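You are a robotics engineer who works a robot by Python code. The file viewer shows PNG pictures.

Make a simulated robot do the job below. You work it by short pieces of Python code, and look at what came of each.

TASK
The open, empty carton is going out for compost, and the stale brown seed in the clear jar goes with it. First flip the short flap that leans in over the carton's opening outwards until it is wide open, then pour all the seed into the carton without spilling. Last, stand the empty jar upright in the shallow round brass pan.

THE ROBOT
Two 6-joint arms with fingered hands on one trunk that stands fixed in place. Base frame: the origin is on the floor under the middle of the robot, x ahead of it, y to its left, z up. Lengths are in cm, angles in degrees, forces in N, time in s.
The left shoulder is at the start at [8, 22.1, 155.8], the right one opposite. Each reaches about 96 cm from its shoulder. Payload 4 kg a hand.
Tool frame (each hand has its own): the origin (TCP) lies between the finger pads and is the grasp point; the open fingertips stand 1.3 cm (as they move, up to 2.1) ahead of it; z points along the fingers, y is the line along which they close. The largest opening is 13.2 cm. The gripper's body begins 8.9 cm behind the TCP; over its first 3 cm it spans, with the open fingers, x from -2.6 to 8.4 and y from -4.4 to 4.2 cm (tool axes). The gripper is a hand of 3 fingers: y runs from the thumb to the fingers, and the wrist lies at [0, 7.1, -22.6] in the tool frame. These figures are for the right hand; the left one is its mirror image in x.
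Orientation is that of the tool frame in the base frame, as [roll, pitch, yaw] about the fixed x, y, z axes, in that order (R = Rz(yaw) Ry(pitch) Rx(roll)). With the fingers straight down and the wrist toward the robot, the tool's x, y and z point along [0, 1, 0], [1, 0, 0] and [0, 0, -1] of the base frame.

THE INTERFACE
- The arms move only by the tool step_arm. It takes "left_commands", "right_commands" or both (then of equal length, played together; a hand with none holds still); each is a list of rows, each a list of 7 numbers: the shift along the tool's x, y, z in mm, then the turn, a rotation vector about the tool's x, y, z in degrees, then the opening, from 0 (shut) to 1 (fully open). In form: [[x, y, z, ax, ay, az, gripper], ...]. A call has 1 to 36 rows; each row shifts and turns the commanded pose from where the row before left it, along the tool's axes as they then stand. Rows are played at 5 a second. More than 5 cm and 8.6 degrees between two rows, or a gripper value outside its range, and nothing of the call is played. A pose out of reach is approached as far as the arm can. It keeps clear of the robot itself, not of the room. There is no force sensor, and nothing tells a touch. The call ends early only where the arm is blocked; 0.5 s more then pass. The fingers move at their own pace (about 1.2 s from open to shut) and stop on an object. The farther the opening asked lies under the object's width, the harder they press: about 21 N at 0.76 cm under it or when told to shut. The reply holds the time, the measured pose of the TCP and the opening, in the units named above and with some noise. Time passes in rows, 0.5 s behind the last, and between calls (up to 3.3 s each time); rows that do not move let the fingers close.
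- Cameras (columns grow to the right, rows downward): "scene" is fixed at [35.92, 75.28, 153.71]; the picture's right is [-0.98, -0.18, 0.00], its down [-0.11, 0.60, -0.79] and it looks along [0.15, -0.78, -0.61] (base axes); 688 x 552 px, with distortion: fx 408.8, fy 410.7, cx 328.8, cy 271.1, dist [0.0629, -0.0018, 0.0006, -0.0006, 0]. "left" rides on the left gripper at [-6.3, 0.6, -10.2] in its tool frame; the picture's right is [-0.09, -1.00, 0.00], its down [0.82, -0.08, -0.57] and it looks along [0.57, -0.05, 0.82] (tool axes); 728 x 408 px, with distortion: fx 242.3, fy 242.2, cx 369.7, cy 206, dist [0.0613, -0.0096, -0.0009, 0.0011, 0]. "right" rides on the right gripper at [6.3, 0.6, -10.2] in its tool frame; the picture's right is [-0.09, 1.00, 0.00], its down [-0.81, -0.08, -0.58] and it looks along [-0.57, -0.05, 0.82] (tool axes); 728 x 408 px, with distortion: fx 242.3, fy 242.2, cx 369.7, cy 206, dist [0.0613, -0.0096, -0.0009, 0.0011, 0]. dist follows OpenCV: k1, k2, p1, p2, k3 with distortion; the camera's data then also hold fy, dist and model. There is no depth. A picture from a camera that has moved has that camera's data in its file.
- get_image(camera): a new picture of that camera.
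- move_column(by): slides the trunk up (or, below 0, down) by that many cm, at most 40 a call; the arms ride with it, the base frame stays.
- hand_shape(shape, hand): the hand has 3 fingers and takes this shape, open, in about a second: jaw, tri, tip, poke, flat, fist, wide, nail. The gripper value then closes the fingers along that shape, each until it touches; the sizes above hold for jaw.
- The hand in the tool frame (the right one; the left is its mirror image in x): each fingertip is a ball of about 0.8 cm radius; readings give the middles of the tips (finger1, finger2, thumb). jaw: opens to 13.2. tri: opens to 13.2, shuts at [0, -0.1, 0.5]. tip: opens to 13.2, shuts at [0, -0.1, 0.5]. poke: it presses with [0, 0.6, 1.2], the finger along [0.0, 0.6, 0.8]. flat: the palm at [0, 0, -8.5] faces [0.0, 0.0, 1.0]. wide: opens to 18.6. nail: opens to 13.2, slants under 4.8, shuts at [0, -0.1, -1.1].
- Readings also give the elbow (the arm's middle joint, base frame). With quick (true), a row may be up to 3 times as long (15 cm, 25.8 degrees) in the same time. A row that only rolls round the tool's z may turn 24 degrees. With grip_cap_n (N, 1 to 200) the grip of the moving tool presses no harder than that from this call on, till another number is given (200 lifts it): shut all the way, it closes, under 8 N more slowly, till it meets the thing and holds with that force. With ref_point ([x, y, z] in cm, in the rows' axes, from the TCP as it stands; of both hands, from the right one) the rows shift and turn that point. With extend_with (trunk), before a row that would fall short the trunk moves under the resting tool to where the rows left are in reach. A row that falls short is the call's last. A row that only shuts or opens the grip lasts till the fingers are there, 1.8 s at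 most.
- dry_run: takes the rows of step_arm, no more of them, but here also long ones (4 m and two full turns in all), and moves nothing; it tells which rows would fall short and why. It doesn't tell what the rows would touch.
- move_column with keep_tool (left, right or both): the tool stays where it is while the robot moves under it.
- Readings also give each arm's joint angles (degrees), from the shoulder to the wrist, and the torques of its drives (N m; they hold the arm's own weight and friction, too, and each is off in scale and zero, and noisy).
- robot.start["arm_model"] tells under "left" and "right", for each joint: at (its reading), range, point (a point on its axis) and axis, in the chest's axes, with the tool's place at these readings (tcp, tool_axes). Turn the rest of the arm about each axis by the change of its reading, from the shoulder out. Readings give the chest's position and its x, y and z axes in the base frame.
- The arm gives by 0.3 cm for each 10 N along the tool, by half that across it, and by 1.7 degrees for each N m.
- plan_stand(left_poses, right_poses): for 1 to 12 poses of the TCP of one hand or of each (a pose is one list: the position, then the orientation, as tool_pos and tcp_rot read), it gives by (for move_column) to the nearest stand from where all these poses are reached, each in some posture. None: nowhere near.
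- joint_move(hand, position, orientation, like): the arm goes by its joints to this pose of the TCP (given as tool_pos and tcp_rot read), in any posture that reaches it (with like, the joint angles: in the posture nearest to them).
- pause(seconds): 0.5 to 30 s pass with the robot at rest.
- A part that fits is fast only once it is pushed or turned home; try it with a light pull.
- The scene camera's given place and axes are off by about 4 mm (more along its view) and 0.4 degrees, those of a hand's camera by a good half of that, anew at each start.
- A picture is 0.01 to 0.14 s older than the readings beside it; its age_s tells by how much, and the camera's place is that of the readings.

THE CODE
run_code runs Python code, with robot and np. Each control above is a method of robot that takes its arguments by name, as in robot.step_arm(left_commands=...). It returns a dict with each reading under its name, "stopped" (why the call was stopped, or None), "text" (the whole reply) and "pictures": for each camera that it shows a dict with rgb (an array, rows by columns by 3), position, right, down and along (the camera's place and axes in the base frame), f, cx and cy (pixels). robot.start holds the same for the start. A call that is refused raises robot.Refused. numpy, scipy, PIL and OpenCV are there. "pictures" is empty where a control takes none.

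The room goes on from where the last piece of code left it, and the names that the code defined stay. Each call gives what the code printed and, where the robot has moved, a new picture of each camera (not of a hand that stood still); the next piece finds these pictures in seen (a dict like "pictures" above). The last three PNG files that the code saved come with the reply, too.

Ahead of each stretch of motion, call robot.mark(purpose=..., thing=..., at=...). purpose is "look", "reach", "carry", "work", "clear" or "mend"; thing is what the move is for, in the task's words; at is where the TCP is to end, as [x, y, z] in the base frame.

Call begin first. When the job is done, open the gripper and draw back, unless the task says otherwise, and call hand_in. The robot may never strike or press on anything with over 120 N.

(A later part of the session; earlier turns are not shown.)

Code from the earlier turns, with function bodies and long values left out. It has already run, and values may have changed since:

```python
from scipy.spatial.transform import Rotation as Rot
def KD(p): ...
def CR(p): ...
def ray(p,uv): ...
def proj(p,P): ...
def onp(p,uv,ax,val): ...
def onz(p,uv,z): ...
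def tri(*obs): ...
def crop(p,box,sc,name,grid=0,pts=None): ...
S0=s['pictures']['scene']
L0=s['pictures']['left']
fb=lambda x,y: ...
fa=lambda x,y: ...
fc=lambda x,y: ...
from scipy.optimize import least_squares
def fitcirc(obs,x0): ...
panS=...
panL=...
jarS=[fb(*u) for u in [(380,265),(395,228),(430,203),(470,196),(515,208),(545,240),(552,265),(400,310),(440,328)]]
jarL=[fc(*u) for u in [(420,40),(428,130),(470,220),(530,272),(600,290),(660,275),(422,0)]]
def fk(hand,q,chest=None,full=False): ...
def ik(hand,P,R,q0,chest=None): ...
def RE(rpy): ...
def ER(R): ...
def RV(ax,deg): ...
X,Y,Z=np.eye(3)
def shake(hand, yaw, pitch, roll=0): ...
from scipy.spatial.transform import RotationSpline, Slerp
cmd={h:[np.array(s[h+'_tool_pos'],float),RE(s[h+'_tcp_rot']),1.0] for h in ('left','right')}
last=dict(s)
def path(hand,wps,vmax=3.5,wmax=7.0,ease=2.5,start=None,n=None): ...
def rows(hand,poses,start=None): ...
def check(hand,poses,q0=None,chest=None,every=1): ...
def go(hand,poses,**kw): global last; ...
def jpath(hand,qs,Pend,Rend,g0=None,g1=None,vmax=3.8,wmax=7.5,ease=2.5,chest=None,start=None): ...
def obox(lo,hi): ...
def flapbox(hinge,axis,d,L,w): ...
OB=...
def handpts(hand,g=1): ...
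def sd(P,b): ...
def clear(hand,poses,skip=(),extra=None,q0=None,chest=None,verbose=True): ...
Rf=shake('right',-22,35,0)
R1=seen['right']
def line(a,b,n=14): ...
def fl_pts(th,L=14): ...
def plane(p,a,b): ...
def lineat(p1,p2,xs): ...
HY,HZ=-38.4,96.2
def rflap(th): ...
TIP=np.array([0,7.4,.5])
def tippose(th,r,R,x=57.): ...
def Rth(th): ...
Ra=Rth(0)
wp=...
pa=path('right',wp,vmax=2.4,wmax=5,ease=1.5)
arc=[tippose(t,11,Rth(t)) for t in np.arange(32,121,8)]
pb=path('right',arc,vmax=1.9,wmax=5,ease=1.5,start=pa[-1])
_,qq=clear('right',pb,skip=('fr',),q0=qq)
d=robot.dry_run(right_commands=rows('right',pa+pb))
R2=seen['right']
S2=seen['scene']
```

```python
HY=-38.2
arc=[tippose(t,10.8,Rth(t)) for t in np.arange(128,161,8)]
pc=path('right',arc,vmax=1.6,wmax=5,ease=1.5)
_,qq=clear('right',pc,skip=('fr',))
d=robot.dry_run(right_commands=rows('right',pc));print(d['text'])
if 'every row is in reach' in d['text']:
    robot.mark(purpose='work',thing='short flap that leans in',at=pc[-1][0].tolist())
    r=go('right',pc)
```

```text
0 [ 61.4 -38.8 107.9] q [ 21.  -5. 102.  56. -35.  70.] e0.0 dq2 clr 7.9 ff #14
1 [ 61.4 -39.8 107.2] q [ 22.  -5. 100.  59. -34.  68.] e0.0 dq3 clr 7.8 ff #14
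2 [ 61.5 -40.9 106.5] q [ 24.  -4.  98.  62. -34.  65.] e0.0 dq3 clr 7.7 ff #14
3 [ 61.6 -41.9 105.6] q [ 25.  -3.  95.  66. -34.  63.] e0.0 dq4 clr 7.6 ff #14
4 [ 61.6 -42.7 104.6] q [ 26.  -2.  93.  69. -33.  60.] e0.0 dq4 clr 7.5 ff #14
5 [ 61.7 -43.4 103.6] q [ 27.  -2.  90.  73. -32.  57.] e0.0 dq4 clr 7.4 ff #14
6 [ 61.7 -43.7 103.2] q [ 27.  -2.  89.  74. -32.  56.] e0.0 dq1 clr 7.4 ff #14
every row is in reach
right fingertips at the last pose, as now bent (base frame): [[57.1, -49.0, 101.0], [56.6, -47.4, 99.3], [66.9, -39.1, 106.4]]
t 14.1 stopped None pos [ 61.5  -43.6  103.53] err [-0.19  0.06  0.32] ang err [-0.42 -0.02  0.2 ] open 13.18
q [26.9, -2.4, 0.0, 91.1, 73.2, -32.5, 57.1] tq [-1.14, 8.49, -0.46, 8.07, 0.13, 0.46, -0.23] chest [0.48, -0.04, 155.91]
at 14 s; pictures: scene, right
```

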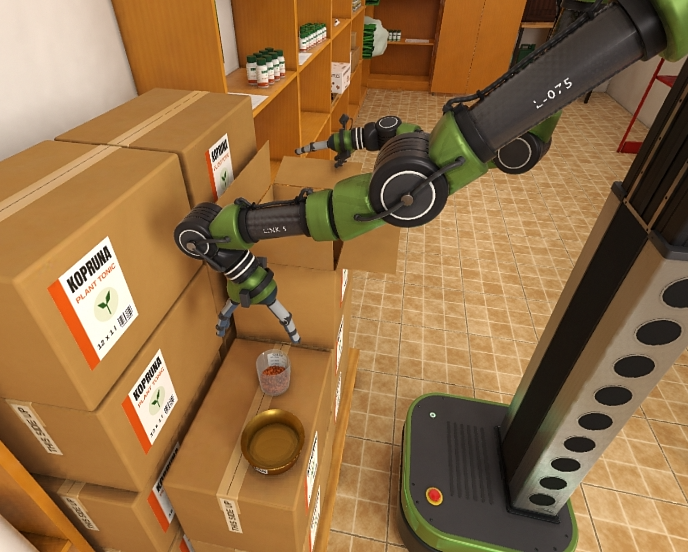

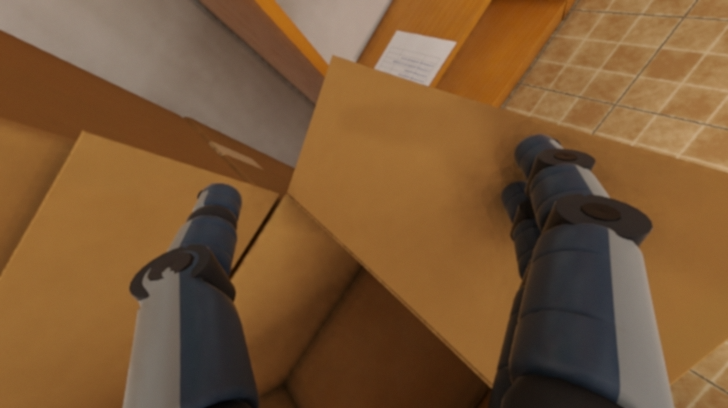

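```python
R3=seen['right']
t=onp(R3,(333,56),0,75.0);print('flap tip',t,np.degrees(np.arctan2(t[2]-96,t[1]+38)))
q0=np.array(last['right_joint angles'])
qa=q0+np.array([3,-4,0,15,-4,-3,3]);q1=q0+np.array([29,-3,0,17,-10,-3,6])
P1,Rr1=fk('right',q1,last['chest position']);print(fk('right',qa,last['chest position'])[0],P1)
pw=jpath('right',[q0,qa,q1],P1,Rr1,vmax=3.6)
OB['fr']=rflap(166)
_,qq=clear('right',pw)
ch2=np.array(last['chest position'])-[0,0,16]
clear('right',[(P1-[0,0,16],Rr1,1)],q0=qq,chest=ch2)
d=robot.dry_run(right_commands=rows('right',pw));print(d['text'])
if 'every row is in reach' in d['text']:
    robot.mark(purpose='clear',thing='short flap',at=P1.tolist())
    r=go('right',pw)
```

```text
flap tip [ 75.   -51.33  99.28] 166.17349470344368
[ 59.25 -44.97 113.26] [ 43.68 -66.27 115.3 ]
0 [ 61.6 -43.6 103.9] q [ 27.  -2.  91.  74. -32.  56.] e0.0 dq1 clr 0.1 fr #7
1 [ 61.5 -43.5 106.1] q [ 27.  -3.  94.  73. -33.  57.] e0.0 dq4 clr 2.1 fr #7
2 [ 60.9 -43.6 109.4] q [ 28.  -4. 100.  72. -34.  58.] e0.0 dq5 clr 5.2 fr #7
3 [ 59.7 -44.8 112.5] q [ 29.  -6. 105.  70. -35.  60.] e0.0 dq5 clr 7.9 fr #7
4 [ 58.2 -47.3 114.4] q [ 33.  -6. 107.  68. -36.  60.] e0.0 dq3 clr 9.4 fr #7
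5 [ 56.4 -50.3 115.2] q [ 36.  -7. 109.  67. -36.  61.] e0.0 dq3 clr 10.6 fr #7
6 [ 54.6 -53.3 115.6] q [ 39.  -7. 109.  66. -36.  62.] e0.0 dq3 clr 11.9 fr #7
7 [ 52.5 -56.3 115.7] q [ 43.  -6. 109.  66. -36.  62.] e0.0 dq3 clr 13.4 fr #7
8 [ 50.4 -59.1 115.7] q [ 46.  -6. 109.  65. -36.  62.] e0.0 dq3 clr 15.2 fr #8
9 [ 48.1 -61.9 115.6] q [ 50.  -6. 109.  64. -36.  63.] e0.0 dq3 clr 17.2 fr #25
10 [ 45.8 -64.3 115.4] q [ 53.  -6. 108.  64. -36.  63.] e0.0 dq3 clr 17.6 fr #25
11 [ 44.2 -65.8 115.3] q [ 55.  -5. 108.  63. -36.  63.] e0.0 dq2 clr 18.0 fr #25
12 [ 43.7 -66.3 115.3] q [ 56.  -5. 108.  63. -35.  63.] e0.0 dq1 clr 18.2 fr #25
0 [ 43.7 -66.3  99.3] q [ 56.  -5. 108.  63. -35.  63.] e0.0 dq0 clr 7.7 fr #21
every row is in reach
right fingertips at the last pose, as now bent (base frame): [[37.0, -69.4, 113.5], [37.5, -68.1, 111.5], [50.2, -64.2, 118.2]]
t 17.1 stopped None pos [ 43.54 -66.09 115.41] err [-0.14  0.18  0.11] ang err [ 0.06 -0.16  0.28] open 13.18
q [56.4, -6.0, 0.0, 109.3, 63.5, -36.4, 63.3] tq [-0.52, 8.3, -0.56, 7.66, 0.27, 0.6, -0.34] chest [0.44, -0.07, 155.91]
at 17 s; pictures: scene, right
```

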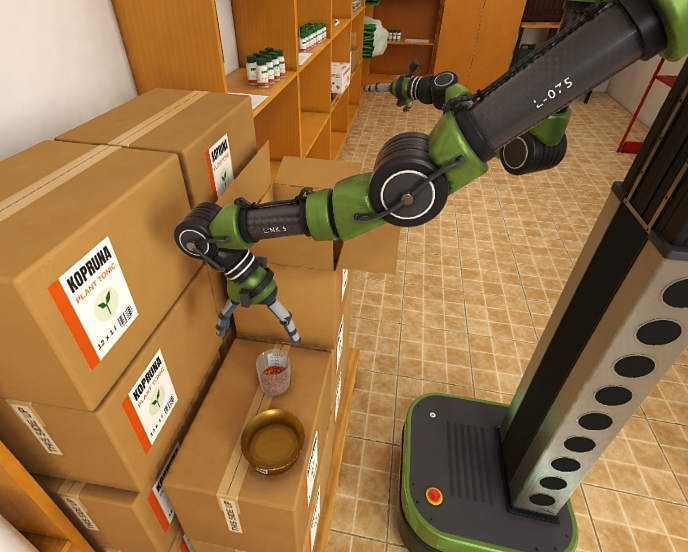

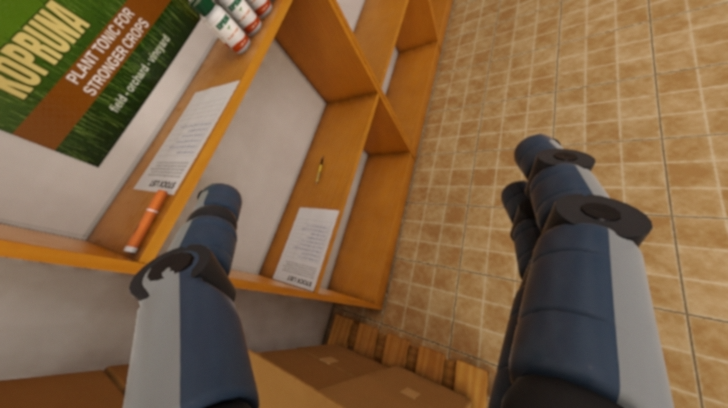

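```python
JH,JR=8.9,3.9
hG,pG=6.2,32
Tg=shake('left',0,pG); tg=np.array([0,0,hG])
def jar_spheres(Tg=Tg,tg=tg):
    P=[]
    for z in (.5,4.5,JH-.5):
        for a in np.arange(0,360,45):
            P.append((*(Tg.T@(np.array([(JR-.4)*np.cos(np.radians(a)),(JR-.4)*np.sin(np.radians(a)),z])-tg)),.7))
    return np.array(P)
JS=jar_spheres()
def pourpose(th,alpha,beta,lip,g=0):
    ga=np.radians(-90+beta);u=np.array([np.cos(ga),np.sin(ga),0])
    RJ=RV(Z,alpha)@RV(np.cross(Z,u),th)
    o=np.array(lip,float)-RJ@(JR*u+JH*Z)
    return (o+RJ@tg,RJ@Tg,g)
ch2=np.array(last['chest position'])-[0,0,15]
qg,e=ik('left',np.array([60.7,14.8,75.5]),shake('left',0,pG),[0,20,0,60,0,-40,-80],ch2);print('grasp',qg,e)
qp,e=ik('left',np.array([56.2,30.4,75.8]),shake('left',10,pG),qg,ch2);print('place',qp,e)
for beta in (0,20,35):
  for a0,a1 in ((-25,-25),(-25,-45),(-30,-65),(-35,-80)):
    ps=[pourpose(th,a0+(a1-a0)*th/135,beta,(61,-17,104),.5) for th in (0,45,70,90,110,135)]
    q=qg.copy();q[0]=-20;q[3]=110;q[1]=-5
    print('beta',beta,a0,a1)
    clear('left',ps,extra=JS,q0=q,chest=ch2)
```

```text
grasp [ -0.45  -1.17   0.    69.99  77.45 -40.79  16.7 ] 1.0534405934101377e-13
place [ 22.96  -6.1    0.    75.7   74.78 -53.16  13.63] 5.155170613984717e-14
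beta 0 -25 -25
0 [ 62.6 -13.5 101.3] q [-28.  13.  97.  45. -60.  65.] e0.0 dq49 clr -1.3 fl #23
1 [ 63.  -12.8 104.8] q [-40.  17. 100.  -0. -75.  64.] e0.0 dq45 clr 6.8 ff #27
2 [ 62.6 -13.5 106.7] q [-47.  20.  95. -23. -79.  58.] e0.0 dq23 clr 6.5 ff #27
3 [ 62.1 -14.6 107.9] q [-51.  21.  88. -41. -80.  55.] e0.0 dq18 clr 6.9 ff #27
4 [ 61.5 -15.9 108.6] q [-54.  23.  79. -59. -80.  52.] e0.0 dq17 clr 5.6 fn #21
5 [ 60.6 -17.8 108.7] q [-56.  24.  67. -80. -80.  50.] e0.0 dq21 clr 2.4 fn #26
beta 0 -25 -45
0 [ 62.6 -13.5 101.3] q [-28.  13.  97.  45. -60.  65.] e0.0 dq49 clr -1.3 fl #23
1 [ 63.5 -13.  104.8] q [-37.  17. 100.   6. -75.  55.] e0.0 dq39 clr 6.0 ff #28
2 [ 63.2 -13.8 106.7] q [-43.  17.  98. -15. -76.  46.] e0.0 dq21 clr 5.4 ff #27
3 [ 62.7 -14.9 107.9] q [-47.  16.  95. -32. -72.  40.] e0.0 dq17 clr 5.6 ff #27
4 [ 61.8 -16.1 108.6] q [-50.  14.  91. -49. -66.  36.] e0.0 dq18 clr 5.6 fn #21
5 [ 60.4 -17.6 108.7] q [-51.  12.  84. -74. -57.  38.] e0.0 dq25 clr 2.3 fn #26
beta 0 -30 -65
0 [ 63.  -13.6 101.3] q [-26.  14.  95.  50. -65.  60.] e0.0 dq43 clr -1.8 fl #57
1 [ 64.1 -13.5 104.8] q [-33.  17. 100.  16. -78.  42.] e0.0 dq34 clr 3.9 fl #57
2 [ 63.9 -14.4 106.7] q [-38.  16. 100.  -2. -74.  29.] e0.0 dq18 clr 4.4 ff #27
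3 [ 63.2 -15.4 107.9] q [-41.  13. 100. -16. -65.  20.] e0.0 dq14 clr 4.8 ff #27
4 [ 62.  -16.4 108.6] q [-42.   9.  98. -30. -52.  14.] e0.0 dq14 clr 5.9 fn #55
5 [ 60.2 -17.4 108.7] q [-41.   6.  92. -55. -31.  18.] e0.0 dq25 clr 2.0 fn #56
beta 0 -35 -80
0 [ 63.2 -13.8 101.3] q [-24.  16.  93.  54. -69.  55.] e0.0 dq38 clr -2.5 fl #57
1 [ 64.6 -14.  104.8] q [-30.  19.  98.  23. -80.  32.] e0.0 dq31 clr 2.5 fl #57
2 [ 64.3 -15.  106.7] q [-33.  16. 100.   8. -75.  15.] e0.0 dq17 clr 3.7 ff #28
3 [ 63.4 -15.9 107.9] q [-35.  12. 101.  -2. -63.   2.] e0.0 dq13 clr 4.0 fl #23
4 [ 62.1 -16.6 108.6] q [-35.   9.  99.  -8. -46. -11.] e0.0 dq17 clr 2.6 fl #23
5 [ 60.2 -17.1 108.7] q [-33.   6.  92.  -5. -18. -33.] e0.0 dq28 clr 0.1 fl #23
beta 20 -25 -25
0 [ 61.3 -13.1 101.3] q [-28.  11. 100.  44. -60.  66.] e0.0 dq49 clr -1.3 fl #23
1 [ 61.4 -12.4 104.8] q [-40.  24.  97.   1. -92.  72.] e0.0 dq43 clr 7.2 fl #30
2 [ 61.3 -13.1 106.7] q [ -48.   32.   85.  -20. -103.   67.] e0.0 dq21 clr 8.8 fl #30
3 [ 61.2 -14.3 107.9] q [ -52.   38.   71.  -36. -107.   63.] e0.0 dq16 clr 9.5 wn #17
4 [ 61.1 -15.8 108.6] q [ -55.   45.   51.  -50. -109.   61.] e0.0 dq20 clr 9.1 fn #21
5 [ 60.9 -17.8 108.7] q [ -58.   59.   12.  -63. -108.   68.] e1.3 dq39 clr 5.3 fn #26
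beta 20 -25 -45
0 [ 61.3 -13.1 101.3] q [-28.  11. 100.  44. -60.  66.] e0.0 dq49 clr -1.3 fl #23
1 [ 61.9 -12.4 104.8] q [-38.  23.  98.   5. -93.  65.] e0.0 dq39 clr 7.2 fl #30
2 [ 62.  -13.3 106.7] q [ -45.   29.   91.  -17. -101.   56.] e0.0 dq22 clr 8.0 ff #28
3 [ 61.8 -14.4 107.9] q [ -51.   31.   82.  -35. -103.   48.] e0.0 dq18 clr 7.8 ff #27
4 [ 61.4 -15.9 108.6] q [ -55.   33.   72.  -52. -102.   43.] e0.0 dq17 clr 8.0 ff #27
5 [ 60.6 -17.8 108.7] q [-58.  34.  59. -73. -99.  41.] e0.0 dq21 clr 4.6 fn #26
beta 20 -30 -65
0 [ 61.7 -13.2 101.3] q [-26.  12.  98.  50. -65.  60.] e0.0 dq44 clr -1.9 fl #23
1 [ 62.7 -12.7 104.8] q [-35.  23.  98.  12. -94.  53.] e0.0 dq38 clr 6.2 fl #56
2 [ 62.8 -13.6 106.7] q [ -42.   26.   95.  -11. -100.   42.] e0.0 dq23 clr 6.2 ff #28
3 [ 62.5 -14.7 107.9] q [-48.  26.  92. -30. -98.  32.] e0.0 dq18 clr 6.2 ff #27
4 [ 61.7 -16.1 108.6] q [-52.  24.  88. -48. -91.  26.] e0.0 dq18 clr 6.7 ff #27
5 [ 60.4 -17.6 108.7] q [-55.  19.  81. -70. -80.  26.] e0.0 dq23 clr 4.4 fn #24
beta 20 -35 -80
0 [ 62.  -13.2 101.3] q [-24.  14.  95.  54. -70.  55.] e0.0 dq39 clr -2.0 fl #23
1 [ 63.3 -13.  104.8] q [-32.  24.  97.  17. -96.  44.] e0.0 dq37 clr 5.1 fl #56
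2 [ 63.4 -14.  106.7] q [-39.  25.  97.  -6. -99.  30.] e0.0 dq23 clr 5.1 ff #28
3 [ 62.9 -15.1 107.9] q [-44.  23.  97. -24. -93.  20.] e0.0 dq18 clr 5.3 ff #27
4 [ 61.9 -16.3 108.6] q [-48.  18.  96. -40. -82.  13.] e0.0 dq17 clr 6.1 ff #27
5 [ 60.3 -17.4 108.7] q [-50.  12.  92. -62. -64.  14.] e0.0 dq22 clr 4.3 fn #24
beta 35 -25 -25
0 [ 60.3 -13.2 101.3] q [-29.  10. 101.  44. -60.  67.] e0.0 dq50 clr -0.8 fl #23
1 [ 60.2 -12.4 104.8] q [ -40.   29.   94.    6. -101.   80.] e0.0 dq41 clr 7.3 fl #29
2 [ 60.3 -13.2 106.7] q [ -46.   41.   75.  -11. -114.   77.] e0.0 dq19 clr 8.7 fl #29
3 [ 60.5 -14.3 107.9] q [ -49.   54.   47.  -23. -115.   77.] e0.7 dq29 clr 10.0 fl #27
4 [ 60.8 -15.8 108.6] q [ -52.   68.   12.  -31. -112.   79.] e2.2 dq34 clr 10.0 ff #44
5 [ 61.1 -17.8 108.7] q [ -55.   68.    2.  -45. -115.   73.] e8.6 dq14 clr 8.2 fr #26
beta 35 -25 -45
0 [ 60.3 -13.2 101.3] q [-29.  10. 101.  44. -60.  67.] e0.0 dq50 clr -0.8 fl #23
1 [ 60.7 -12.3 104.8] q [ -38.   28.   95.    9. -102.   73.] e0.0 dq42 clr 7.2 fl #30
2 [ 61.  -13.1 106.7] q [ -45.   38.   80.  -11. -114.   65.] e0.0 dq20 clr 8.8 fl #30
3 [ 61.2 -14.3 107.9] q [ -49.   46.   61.  -27. -115.   61.] e1.1 dq19 clr 9.7 ff #28
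4 [ 61.1 -15.8 108.6] q [ -53.   55.   38.  -41. -115.   59.] e0.5 dq24 clr 9.5 ff #28
5 [ 60.9 -17.8 108.7] q [ -57.   62.   12.  -57. -114.   60.] e2.3 dq26 clr 6.7 fn #26
beta 35 -30 -65
0 [ 60.7 -13.1 101.3] q [-26.  11. 100.  49. -65.  61.] e0.0 dq44 clr -1.8 fl #23
1 [ 61.5 -12.4 104.8] q [ -35.   28.   95.   14. -104.   62.] e0.0 dq39 clr 6.7 fl #55
2 [ 61.9 -13.2 106.7] q [ -43.   35.   85.   -9. -114.   51.] e0.0 dq23 clr 8.1 ff #28
3 [ 61.8 -14.4 107.9] q [ -49.   38.   76.  -29. -115.   42.] e0.2 dq20 clr 7.7 ff #28
4 [ 61.5 -15.9 108.6] q [ -54.   40.   66.  -47. -113.   36.] e0.0 dq19 clr 8.0 ff #28
5 [ 60.6 -17.7 108.7] q [ -58.   39.   54.  -69. -108.   33.] e0.0 dq22 clr 5.8 wn #24
beta 35 -35 -80
0 [ 61.  -13.1 101.3] q [-24.  13.  97.  54. -70.  56.] e0.0 dq39 clr -2.0 fl #23
1 [ 62.2 -12.5 104.8] q [ -33.   29.   94.   17. -106.   53.] e0.0 dq36 clr 5.7 fl #55
2 [ 62.5 -13.4 106.7] q [ -41.   34.   88.   -8. -114.   40.] e0.0 dq25 clr 6.7 ff #28
3 [ 62.4 -14.7 107.9] q [ -47.   34.   83.  -28. -113.   29.] e0.0 dq21 clr 6.4 ff #28
4 [ 61.7 -16.  108.6] q [ -53.   32.   79.  -48. -107.   22.] e0.0 dq19 clr 7.0 ff #27
5 [ 60.4 -17.6 108.7] q [-57.  27.  74. -70. -96.  20.] e0.0 dq23 clr 5.3 fn #24
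at 17 s; pictures: none, as the robot has not moved
```

```python
hG,pG=6.3,28
Tg=shake('left',0,pG); tg=np.array([0,0,hG]); JS=jar_spheres(Tg,tg)
ps=[pourpose(th,-28-30*th/130,15,(63.5,-15,103.5),.5) for th in (45,70,90,110,130)]
q=qg.copy();q[0]=-20;q[3]=110;q[1]=-5
clear('left',ps,extra=JS,q0=q,chest=ch2)
OB['jar']=obox((56.6,10.8,69),(64.7,18.8,78.2));OB['pan']=obox((49.7,23.8,69),(62.8,37,73.6))
Pg=np.array([60.7,14.9,69.3+hG]);Ppre=Pg-11*Tg[:,2];Phi=Ppre+[0,0,15]
q0=np.array(last['left_joint angles']);print(q0,last['left_tool_pos'],cmd['left'][0])
q1,e=ik('left',Phi,Tg,qg,last['chest position']);print(q1,e)
pl=jpath('left',[q0,(q0+q1)/2,q1],Phi,Tg,g1=.88)
_,qq=clear('left',pl)
clear('left',[(Phi-[0,0,d],Tg,.88) for d in (5,10,15)],q0=qq,chest=ch2)
```

```text
0 [ 65.3 -10.8 104.4] q [-31.  21.  98.  14. -86.  48.] e0.0 dq63 clr 3.7 fl #56
1 [ 65.3 -11.7 106.3] q [-38.  23.  96.  -8. -91.  37.] e0.0 dq22 clr 3.7 ff #28
2 [ 64.9 -12.8 107.4] q [-43.  22.  94. -26. -89.  28.] e0.0 dq18 clr 3.6 ff #27
3 [ 64.2 -14.1 108.1] q [-47.  20.  91. -43. -82.  23.] e0.0 dq17 clr 4.2 ff #27
4 [ 63.1 -15.4 108.2] q [-50.  17.  86. -61. -73.  22.] e0.0 dq18 clr 5.2 fn #26
[   0.    39.2    0.    36.2    0.  -115.5    0. ] [59.98, 21.98, 94.24] [60.05 22.1  94.31]
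[ -0.41 -19.35   0.    93.61  75.79 -41.16  18.84] 2.9417401495565638e-12
0 [60.1 21.7 93.8] q [  -0.   40.   34.    1. -113.    0.] e0.0 dq2 clr 4.2 stack #23
1 [60.1 20.5 92.4] q [  -0.   37.   37.    4. -110.    1.] e0.0 dq3 clr 5.4 stack #23
2 [60.1 18.7 90.6] q [  -0.   33.   41.    9. -106.    2.] e0.0 dq5 clr 7.4 stack #23
3 [60.  16.8 89.1] q [  -0.   29.   46.   14. -101.    3.] e0.0 dq5 clr 8.2 fl #24
4 [59.9 15.2 88.1] q [ -0.  25.  50.  19. -96.   5.] e0.0 dq5 clr 7.3 jar #14
5 [59.8 13.7 87.5] q [ -0.  21.  54.  24. -91.   6.] e0.0 dq5 clr 6.4 jar #14
6 [59.5 12.5 87.3] q [ -0.  17.  58.  29. -86.   7.] e0.0 dq5 clr 6.1 jar #14
7 [59.1 11.6 87.5] q [ -0.  13.  62.  34. -82.   8.] e0.0 dq5 clr 5.7 wl #14
8 [58.7 10.9 87.9] q [ -0.   9.  65.  39. -77.  10.] e0.0 dq5 clr 4.5 wl #14
9 [58.1 10.6 88.5] q [ -0.   5.  69.  44. -72.  11.] e0.0 dq5 clr 3.6 wl #14
10 [57.5 10.5 89.4] q [ -0.   2.  73.  49. -67.  12.] e0.0 dq5 clr 3.0 wl #14
11 [56.7 10.7 90.4] q [ -0.  -2.  77.  54. -63.  13.] e0.0 dq5 clr 2.8 wl #14
12 [55.7 11.2 91.5] q [ -0.  -6.  80.  58. -58.  15.] e0.0 dq5 clr 2.9 wl #14
13 [54.7 11.9 92.6] q [ -0.  -9.  84.  63. -54.  16.] e0.0 dq5 clr 3.4 wl #14
14 [53.4 12.9 93.8] q [ -0. -13.  87.  68. -49.  17.] e0.0 dq5 clr 4.2 wl #14
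15 [52.2 13.9 94.9] q [ -0. -16.  91.  72. -45.  18.] e0.0 dq4 clr 5.2 wl #14
16 [51.3 14.6 95.5] q [ -0. -19.  93.  75. -42.  19.] e0.0 dq3 clr 5.6 fl #17
17 [51.  14.9 95.8] q [ -0. -19.  94.  76. -41.  19.] e0.0 dq1 clr 5.8 fl #17
0 [51.  14.9 90.8] q [ -0. -23. 113.  60. -47.  40.] e0.0 dq21 clr 6.1 wn #16
1 [51.  14.9 85.8] q [ -0. -22. 104.  67. -44.  30.] e0.0 dq10 clr 6.1 wn #16
2 [51.  14.9 80.8] q [ -0. -19.  94.  76. -41.  19.] e0.0 dq11 clr 5.3 jar #14
at 17 s; pictures: none, as the robot has not moved
```

```python
qm=(q0+q1)/2+np.array([6,-1,0,3,0,0,0])
pl=jpath('left',[q0,qm,q1],Phi,Tg,g1=.88)
c,qq=clear('left',pl)
d=robot.dry_run(left_commands=rows('left',pl));print(d['text'])
if 'every row is in reach' in d['text'] and c>3.5:
    robot.mark(purpose='reach',thing='clear jar',at=Ppre.tolist())
    r=go('left',pl)
    r=robot.move_column(by=-15);print(r['text']);last=r
    for h in cmd: cmd[h][0]=cmd[h][0]-[0,0,15]
```

```text
0 [60.1 22.  93.9] q [   0.   40.   34.    1. -113.    0.] e0.0 dq2 clr 4.2 stack #23
1 [60.2 21.5 92.7] q [   1.   37.   37.    4. -111.    1.] e0.0 dq3 clr 5.2 stack #23
2 [60.4 20.8 91.1] q [   2.   34.   41.    8. -107.    2.] e0.0 dq4 clr 7.0 stack #23
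3 [60.6 20.1 89.9] q [   3.   30.   46.   13. -102.    3.] e0.0 dq5 clr 7.7 stack #7
4 [60.7 19.4 89. ] q [  4.  26.  50.  17. -98.   4.] e0.0 dq5 clr 7.8 jar #14
5 [60.8 18.7 88.5] q [  5.  22.  54.  22. -94.   5.] e0.0 dq5 clr 6.9 jar #14
6 [60.8 18.1 88.3] q [  5.  18.  58.  27. -89.   7.] e0.0 dq5 clr 6.4 jar #14
7 [60.6 17.4 88.4] q [  6.  14.  62.  31. -85.   8.] e0.0 dq5 clr 6.3 jar #14
8 [60.3 16.7 88.8] q [  6.  11.  66.  36. -80.   9.] e0.0 dq5 clr 6.6 jar #14
9 [59.8 16.1 89.4] q [  6.   7.  70.  41. -75.  10.] e0.0 dq5 clr 7.3 jar #14
10 [59.1 15.4 90.2] q [  5.   3.  73.  46. -70.  11.] e0.0 dq5 clr 7.9 wl #14
11 [58.2 14.9 91.1] q [  5.  -1.  77.  51. -65.  13.] e0.0 dq5 clr 6.9 wl #14
12 [57.  14.5 92.1] q [  4.  -5.  81.  56. -60.  14.] e0.0 dq5 clr 6.2 wl #14
13 [55.7 14.3 93.1] q [  3.  -9.  84.  61. -55.  15.] e0.0 dq5 clr 5.7 wl #14
14 [54.1 14.3 94.1] q [  2. -13.  88.  67. -50.  17.] e0.0 dq5 clr 5.6 wl #14
15 [52.5 14.5 95. ] q [  1. -16.  91.  72. -45.  18.] e0.0 dq5 clr 5.7 fl #17
16 [51.4 14.8 95.6] q [ -0. -19.  93.  75. -42.  19.] e0.0 dq3 clr 5.8 fl #17
17 [51.  14.9 95.8] q [ -0. -19.  94.  76. -41.  19.] e0.0 dq1 clr 5.8 fl #17
every row is in reach
left fingertips at the last pose, as now bent (base frame): [[51.8, 22.3, 96.6], [50.6, 22.3, 94.5], [51.1, 7.4, 95.6]]
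t 22.0 stopped None pos [50.69 14.9  95.72] err [-0.3   0.   -0.04] ang err [-0.14 -0.    0.04] open 11.6
q [-0.1, -19.9, 0.0, 94.2, 76.0, -41.5, 18.7] tq [1.08, -0.17, -0.07, 6.74, 0.83, 0.04, -0.11] chest [0.18, -0.13, 155.81]
time_s: 24.4
left_tool_pos: [50.64, 14.88, 80.83]
left_tcp_rot: [-179.7, 62.0, -179.7]
left_opening: 11.6
left_shape: jaw
left_fingertips: [[-1.14, 6.68, 0.49], [1.29, 6.71, 0.49], [0.04, -6.72, 0.36]]
left_joint angles: [-0.2, -19.9, 0.0, 94.3, 75.9, -41.4, 18.9]
left_joint torques: [0.19, 0.53, -0.41, 6.26, 0.91, 0.22, -0.11]
left_elbow: [-1.22, 21.92, 104.27]
right_tool_pos: [43.55, -66.16, 100.6]
right_tcp_rot: [-137.5, -55.8, -108.2]
right_opening: 13.18
right_shape: jaw
right_fingertips: [[1.21, 7.41, 0.49], [-1.19, 7.42, 0.51], [-0.05, -7.49, 0.39]]
right_joint angles: [56.2, -5.9, 0.0, 109.2, 63.2, -36.2, 63.5]
right_joint torques: [-0.95, 7.4, -0.68, 7.58, 0.3, 0.71, -0.34]
right_elbow: [7.81, -22.06, 103.15]
trunk travel left (down, up): [-66.1, 17.9]
chest position: [0.12, -0.05, 140.95]
chest axes: [[1.0, 0.0, -0.0009], [0.0, 1.0, 0.0005], [0.0009, -0.0005, 1.0]]
at 24 s; pictures: scene, right, left
```

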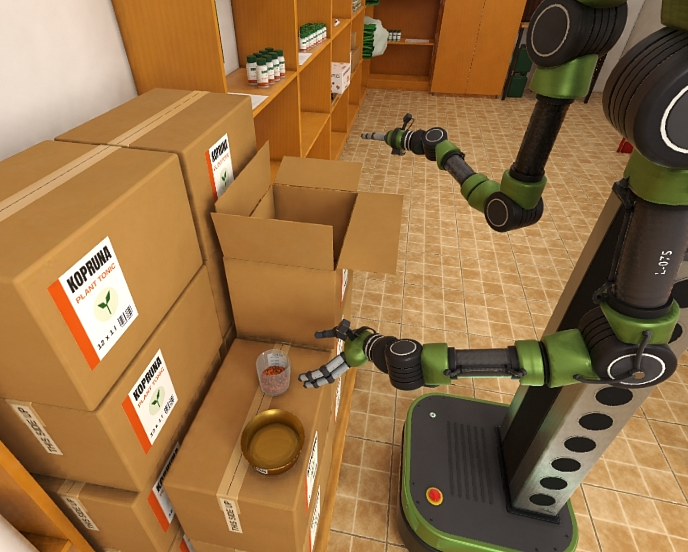

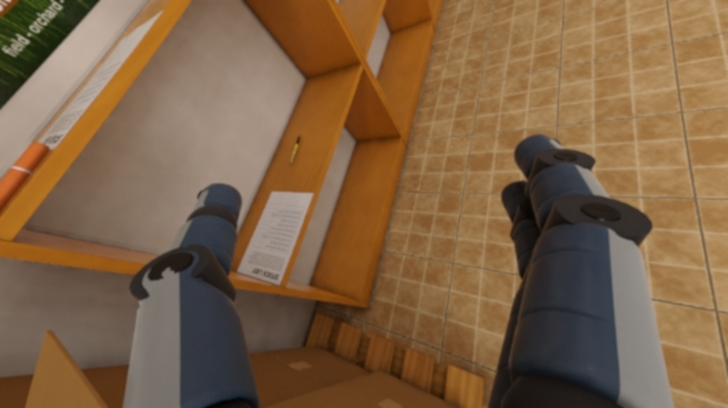

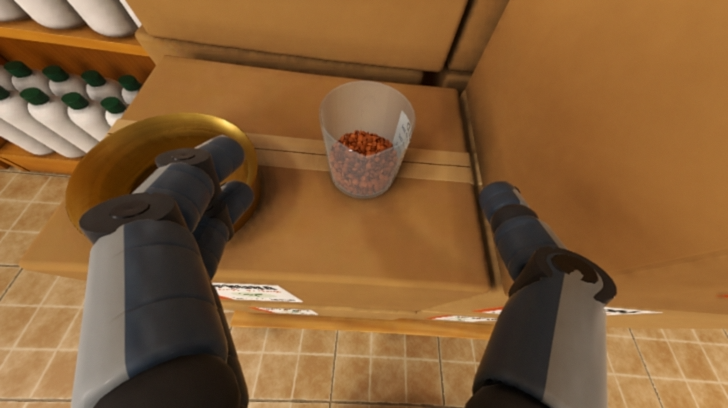

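```python
L1=seen['left'];S3=seen['scene']
def circ(c,r,n=24): return np.array([[c[0]+r*np.cos(a),c[1]+r*np.sin(a),c[2]] for a in np.linspace(0,2*np.pi,n,endpoint=False)])
crop(L1,(305,70,430,210),8,'a.png',10,np.vstack([circ([60.7,14.8,78.15],3.9),circ([60.7,14.8,69.3],3.4)]))
crop(L1,(50,100,280,270),5,'b.png',20,circ([56.2,30.4,73.54],6.54))
crop(S3,(200,130,420,290),5,'c.png',10)
```

```text
at 24 s; pictures: a.png, b.png, c.png
```

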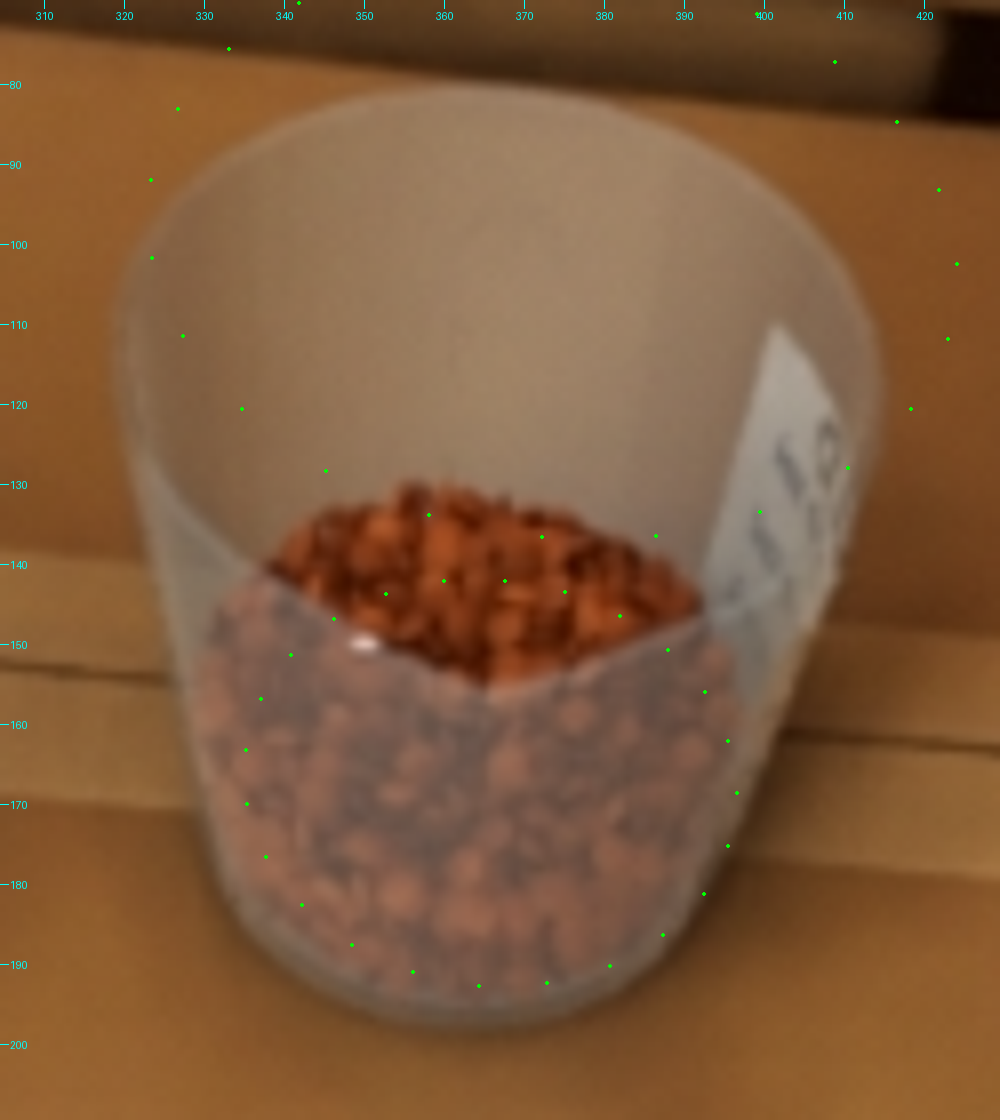

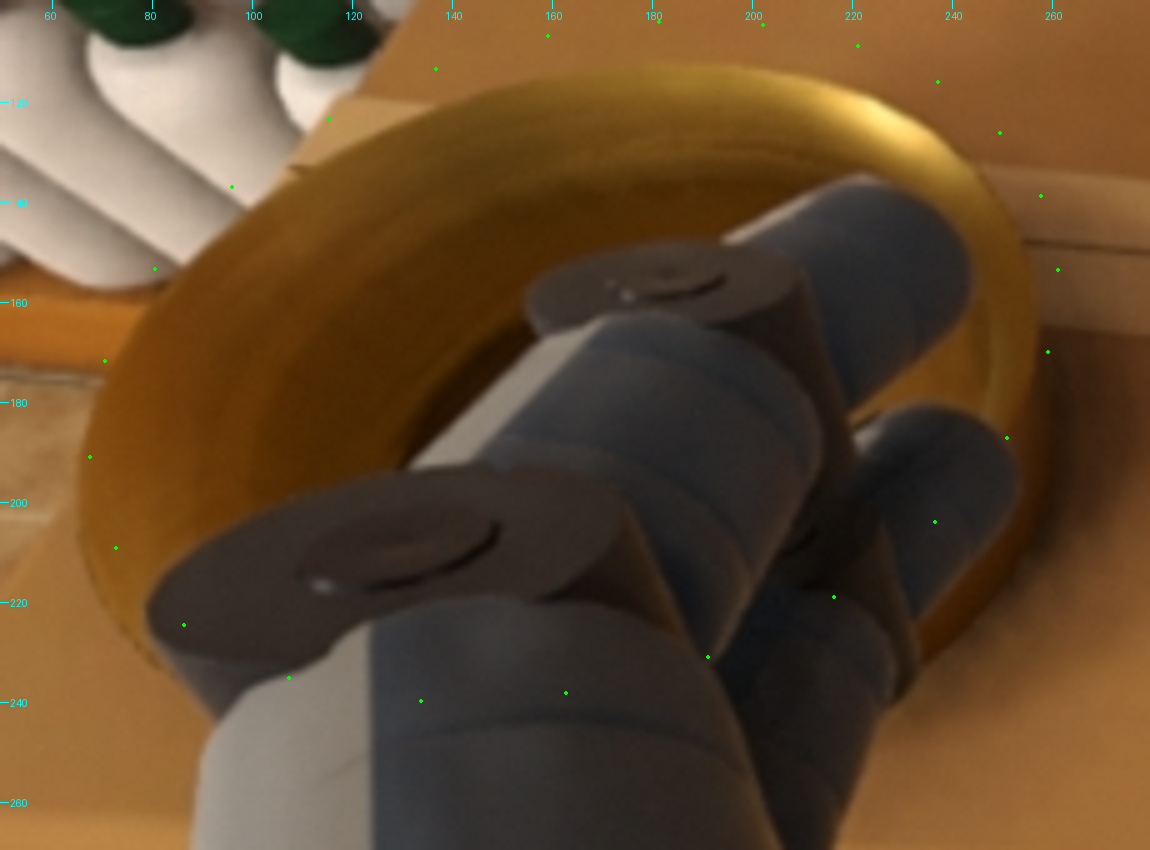

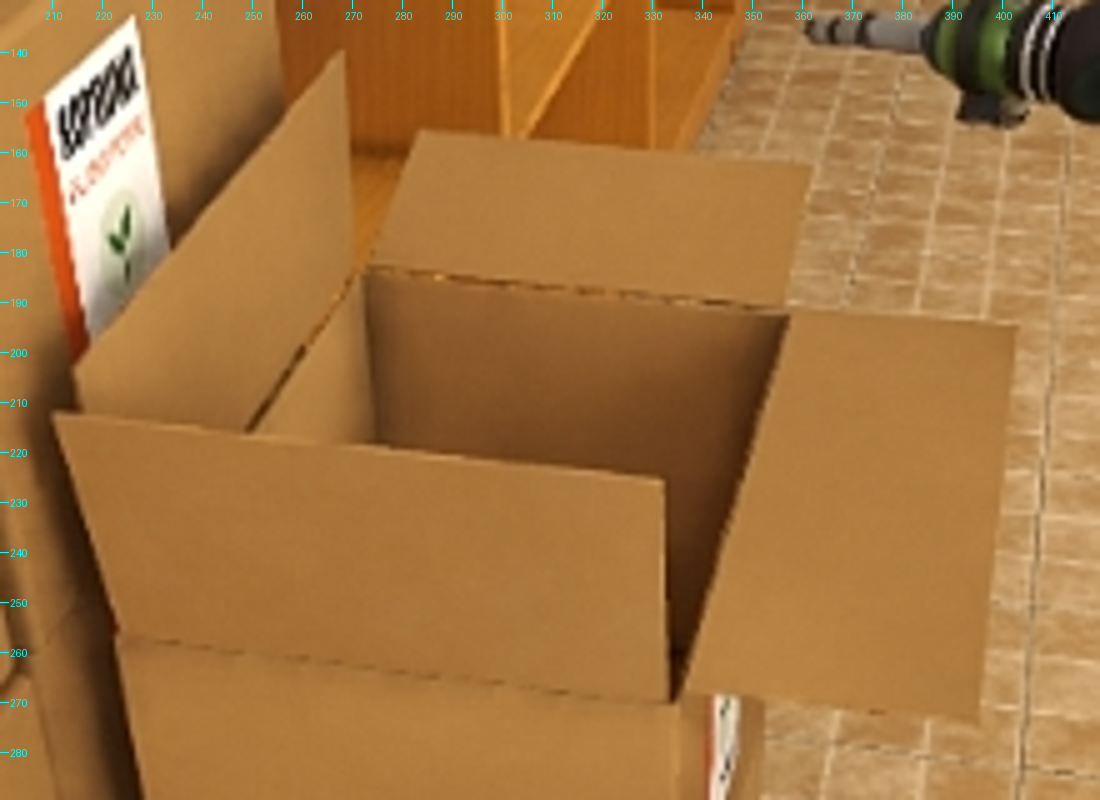

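```python
g8=lambda x,y:(305+x/8-.5,70+y/8-.5)
jarL1=[g8(*u) for u in [(115,340),(135,255),(200,175),(320,108),(470,85),(620,110),(760,180),(850,275),(884,380),(165,490),(230,550)]]
print('jar L0+L1',fitcirc([(L1,jarL1),(L0,jarL)],[60,14,78,4]))
print('jar all',fitcirc([(L1,jarL1),(L0,jarL),(S0,jarS)],[60,14,78,4]))
print('spout',tri((L0,(418.5,24)),(L1,g8(497,695))))
g5=lambda x,y:(50+x/5-.5,100+y/5-.5)
panL1=[g5(*u) for u in [(160,665),(90,570),(78,490),(110,360),(190,260),(300,175),(430,105),(560,74),(700,64),(850,88),(960,155),(1020,235),(1040,320)]]
print('pan L0+L1',fitcirc([(L1,panL1),(L0,panL)],[56,30,73,6.5]))
print('pan all',fitcirc([(L1,panL1),(L0,panL),(S0,panS)],[56,30,73,6.5]))
print('tape end',tri((L0,fc(511,836)),(L1,g5(290,166))),tri((L0,fc(466,832)),(L1,g5(338,98))),'corner',tri((L0,fc(808,850)),(L1,(19,262))))
bot=[g8(*u) for u in [(235,920),(300,985),(390,1022),(470,1030),(570,1015),(650,970),(700,905)]]
for z in (68.8,69.3):
    B=np.array([onz(L1,u,z) for u in bot]);o=least_squares(lambda x:np.hypot(B[:,0]-x[0],B[:,1]-x[1])-x[2],[60,15,3.5]);print(z,o.x)
for x in (48.6,49):print('left flap tip',onp(S3,(332.3,225),0,x))
print('left flap far tip',onp(S3,(210,211.5),0,75.6))
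```

```text
jar L0+L1 (array([60.75, 15.12, 76.59,  3.94]), array([ 0.12,  0.12,  0.07,  0.06,  0.04, -0.02, -0.04, -0.02, -0.02,
        0.12,  0.06,  0.02, -0.02, -0.1 , -0.17, -0.17, -0.14,  0.1 ]))
jar all (array([60.52, 14.72, 77.04,  4.08]), array([ 0.31,  0.23,  0.06, -0.15, -0.39, -0.64, -0.78, -0.78, -0.69,
        0.35,  0.27,  0.01,  0.12,  0.15,  0.1 ,  0.03, -0.08,  0.02,
        0.39,  0.87,  1.03,  0.84,  0.34, -0.18, -0.28, -0.34, -0.78]))
spout (array([56.27, 14.94, 76.59]), [0.12, 0.12])
pan L0+L1 (array([55.93, 30.91, 72.74,  6.6 ]), array([ 0.14,  0.15,  0.13,  0.17,  0.09,  0.02,  0.12, -0.02, -0.07,
       -0.05, -0.15, -0.12, -0.05,  0.09,  0.19,  0.2 ,  0.2 , -0.  ,
       -0.24, -0.04, -0.01, -0.18, -0.2 , -0.25, -0.12]))
pan all (array([55.99, 30.47, 73.27,  6.5 ]), array([ 0.38,  0.32,  0.24,  0.16, -0.03, -0.21, -0.22, -0.43, -0.53,
       -0.5 , -0.52, -0.39, -0.22,  0.11,  0.1 ,  0.04,  0.  , -0.2 ,
       -0.38, -0.1 ,  0.02, -0.04, -0.02, -0.07, -0.03,  0.38,  0.63,
        0.76,  0.67,  0.36, -0.03, -0.17, -0.29, -0.03,  0.03,  0.07,
        0.13]))
tape end (array([62.23, 41.76, 68.63]), [0.07, 0.07]) (array([64.28, 41.85, 68.5 ]), [0.1, 0.1]) corner (array([48.71, 41.06, 68.98]), [0.08, 0.08])
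68.8 [60.53 15.22  3.68]
69.3 [60.18 15.22  3.59]
left flap tip [ 48.6    3.66 110.04]
left flap tip [ 49.     1.41 108.66]
left flap far tip [ 75.6    2.88 109.89]
at 24 s; pictures: none, as the robot has not moved
```

```python
def sync(hand):
    cmd[hand][0]=np.array(last[hand+'_tool_pos'],float)
sync('left')
ZT=68.7;JH,JR=7.9,3.95;hG=5.75
tg=np.array([0,0,hG]);JS=jar_spheres(Tg,tg)
OB['table']=obox((48.7,-41,0),(76,41.4,ZT));OB['pan']=obox((49.3,24.3,68),(62.5,37.5,72.8))
Pg=np.array([60.7,15.1,ZT+hG])
pg=path('left',[(Pg,Tg,.86)],vmax=2.2,ease=2)
c,qq=clear('left',pg,skip=('jar',))
robot.mark(purpose='reach',thing='clear jar',at=Pg.tolist())
r=go('left',pg)
print(r['left_fingertips'])
```

```text
0 [51.1 14.9 80.6] q [ -0. -19.  93.  76. -41.  19.] e0.0 dq2 clr 6.1 wn #16
1 [52.3 14.9 79.8] q [ -0. -16.  90.  77. -41.  17.] e0.0 dq3 clr 5.4 pan #0
2 [54.  15.  78.7] q [ -0. -13.  85.  79. -41.  15.] e0.0 dq4 clr 4.5 pan #0
3 [55.7 15.  77.6] q [ -0. -10.  80.  80. -41.  13.] e0.0 dq5 clr 3.6 pan #0
4 [57.3 15.  76.6] q [ -0.  -7.  75.  82. -40.  10.] e0.0 dq5 clr 2.8 pan #0
5 [59.  15.1 75.5] q [ -0.  -3.  70.  85. -40.   7.] e0.0 dq6 clr 2.2 pan #0
6 [60.3 15.1 74.7] q [  0.  -1.  65.  87. -40.   4.] e0.0 dq5 clr 1.9 pan #0
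7 [60.7 15.1 74.4] q [  0.   0.  64.  88. -40.   3.] e0.0 dq2 clr 1.8 pan #0
t 26.5 stopped None pos [60.78 15.19 74.46] err [0.08 0.09 0.01] ang err [-0.05 -0.    0.01] open 11.29
q [0.3, -0.3, 0.0, 64.6, 87.5, -40.4, 3.2] tq [0.7, 6.65, -0.17, 5.85, 0.78, -0.22, -0.09] chest [0.18, -0.02, 140.88]
[[-1.26, 6.49, 0.42], [1.26, 6.54, 0.5], [0.01, -6.61, 0.39]]
at 26 s; pictures: scene, left
```

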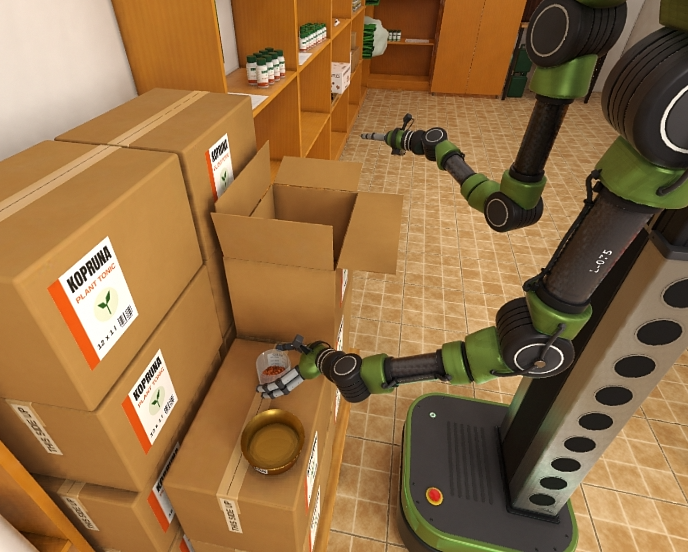

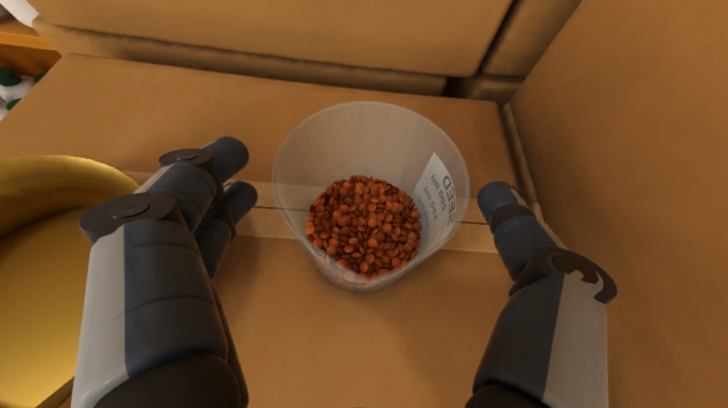

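```python
L2=seen['left']
crop(L2,(250,85,490,305),5,'a.png',20,np.vstack([circ([60.72,15.12,76.6],3.95),circ([60.6,15.2,68.7],3.7)]))
jarL2=[(272.5,180),(280,147),(300,123),(330,106),(365,101),(400,106),(435,125),(460,153),(470,188),(462,218)]
print(fitcirc([(L2,jarL2),(L1,jarL1)],[60,14,78,4]))
print(fitcirc([(L2,jarL2),(L1,jarL1),(L0,jarL)],[60,14,78,4]))
```

```text
(array([60.93, 15.19, 76.44,  4.06]), array([ 0.03,  0.06,  0.06,  0.11,  0.08,  0.1 ,  0.04,  0.06,  0.07,
        0.  , -0.02, -0.03, -0.08, -0.08, -0.08, -0.11, -0.1 , -0.05,
       -0.03,  0.01, -0.05]))
(array([60.74, 15.16, 76.68,  3.93]), array([ 0.08,  0.11,  0.11,  0.16,  0.12,  0.12,  0.03,  0.04,  0.03,
       -0.04,  0.08,  0.05, -0.03, -0.06, -0.09, -0.13, -0.11, -0.05,
       -0.01,  0.13,  0.09,  0.02, -0.03, -0.12, -0.2 , -0.21, -0.18,
        0.11]))
at 26 s; pictures: a.png
```

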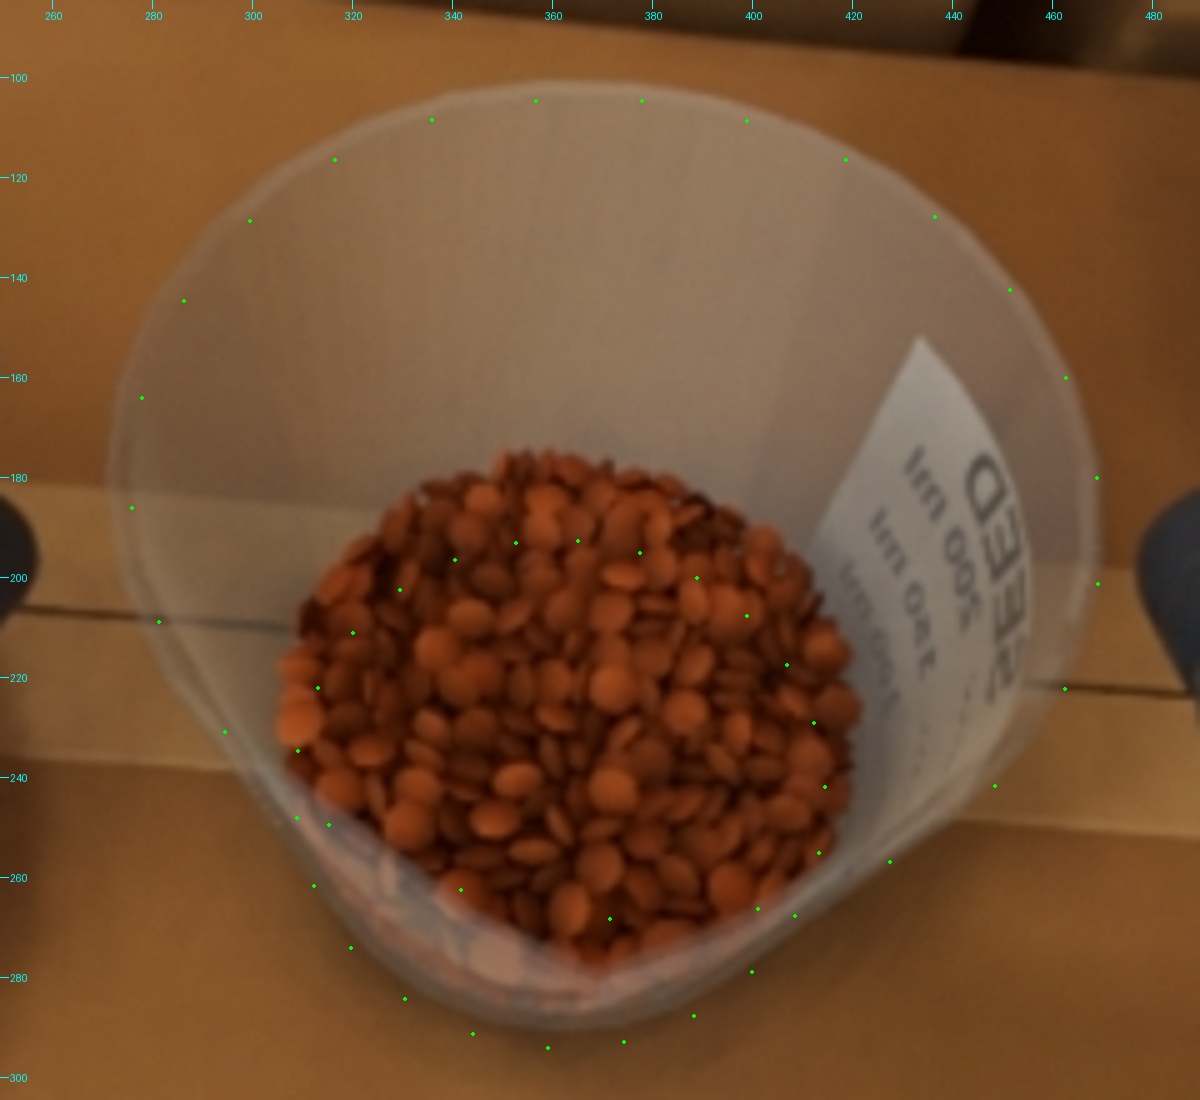

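```python
robot.mark(purpose='reach',thing='clear jar',at=Pg.tolist())
r=go('left',[(Pg,Tg,0.)],grip_cap_n=16)
print(r['left_fingertips'])
```

```text
t 28.7 stopped None pos [60.77 15.18 74.42] err [ 0.07  0.08 -0.03] ang err [-0.05 -0.    0.01] open 6.78
q [0.3, -0.3, 0.0, 64.6, 87.4, -40.4, 3.4] tq [1.02, 6.15, -0.27, 5.98, 0.87, -0.05, -0.1] chest [0.19, -0.02, 140.88]
[[-1.21, 4.26, 0.49], [1.2, 4.03, 0.55], [0.01, -4.41, 0.38]]
at 29 s; pictures: scene, left
```

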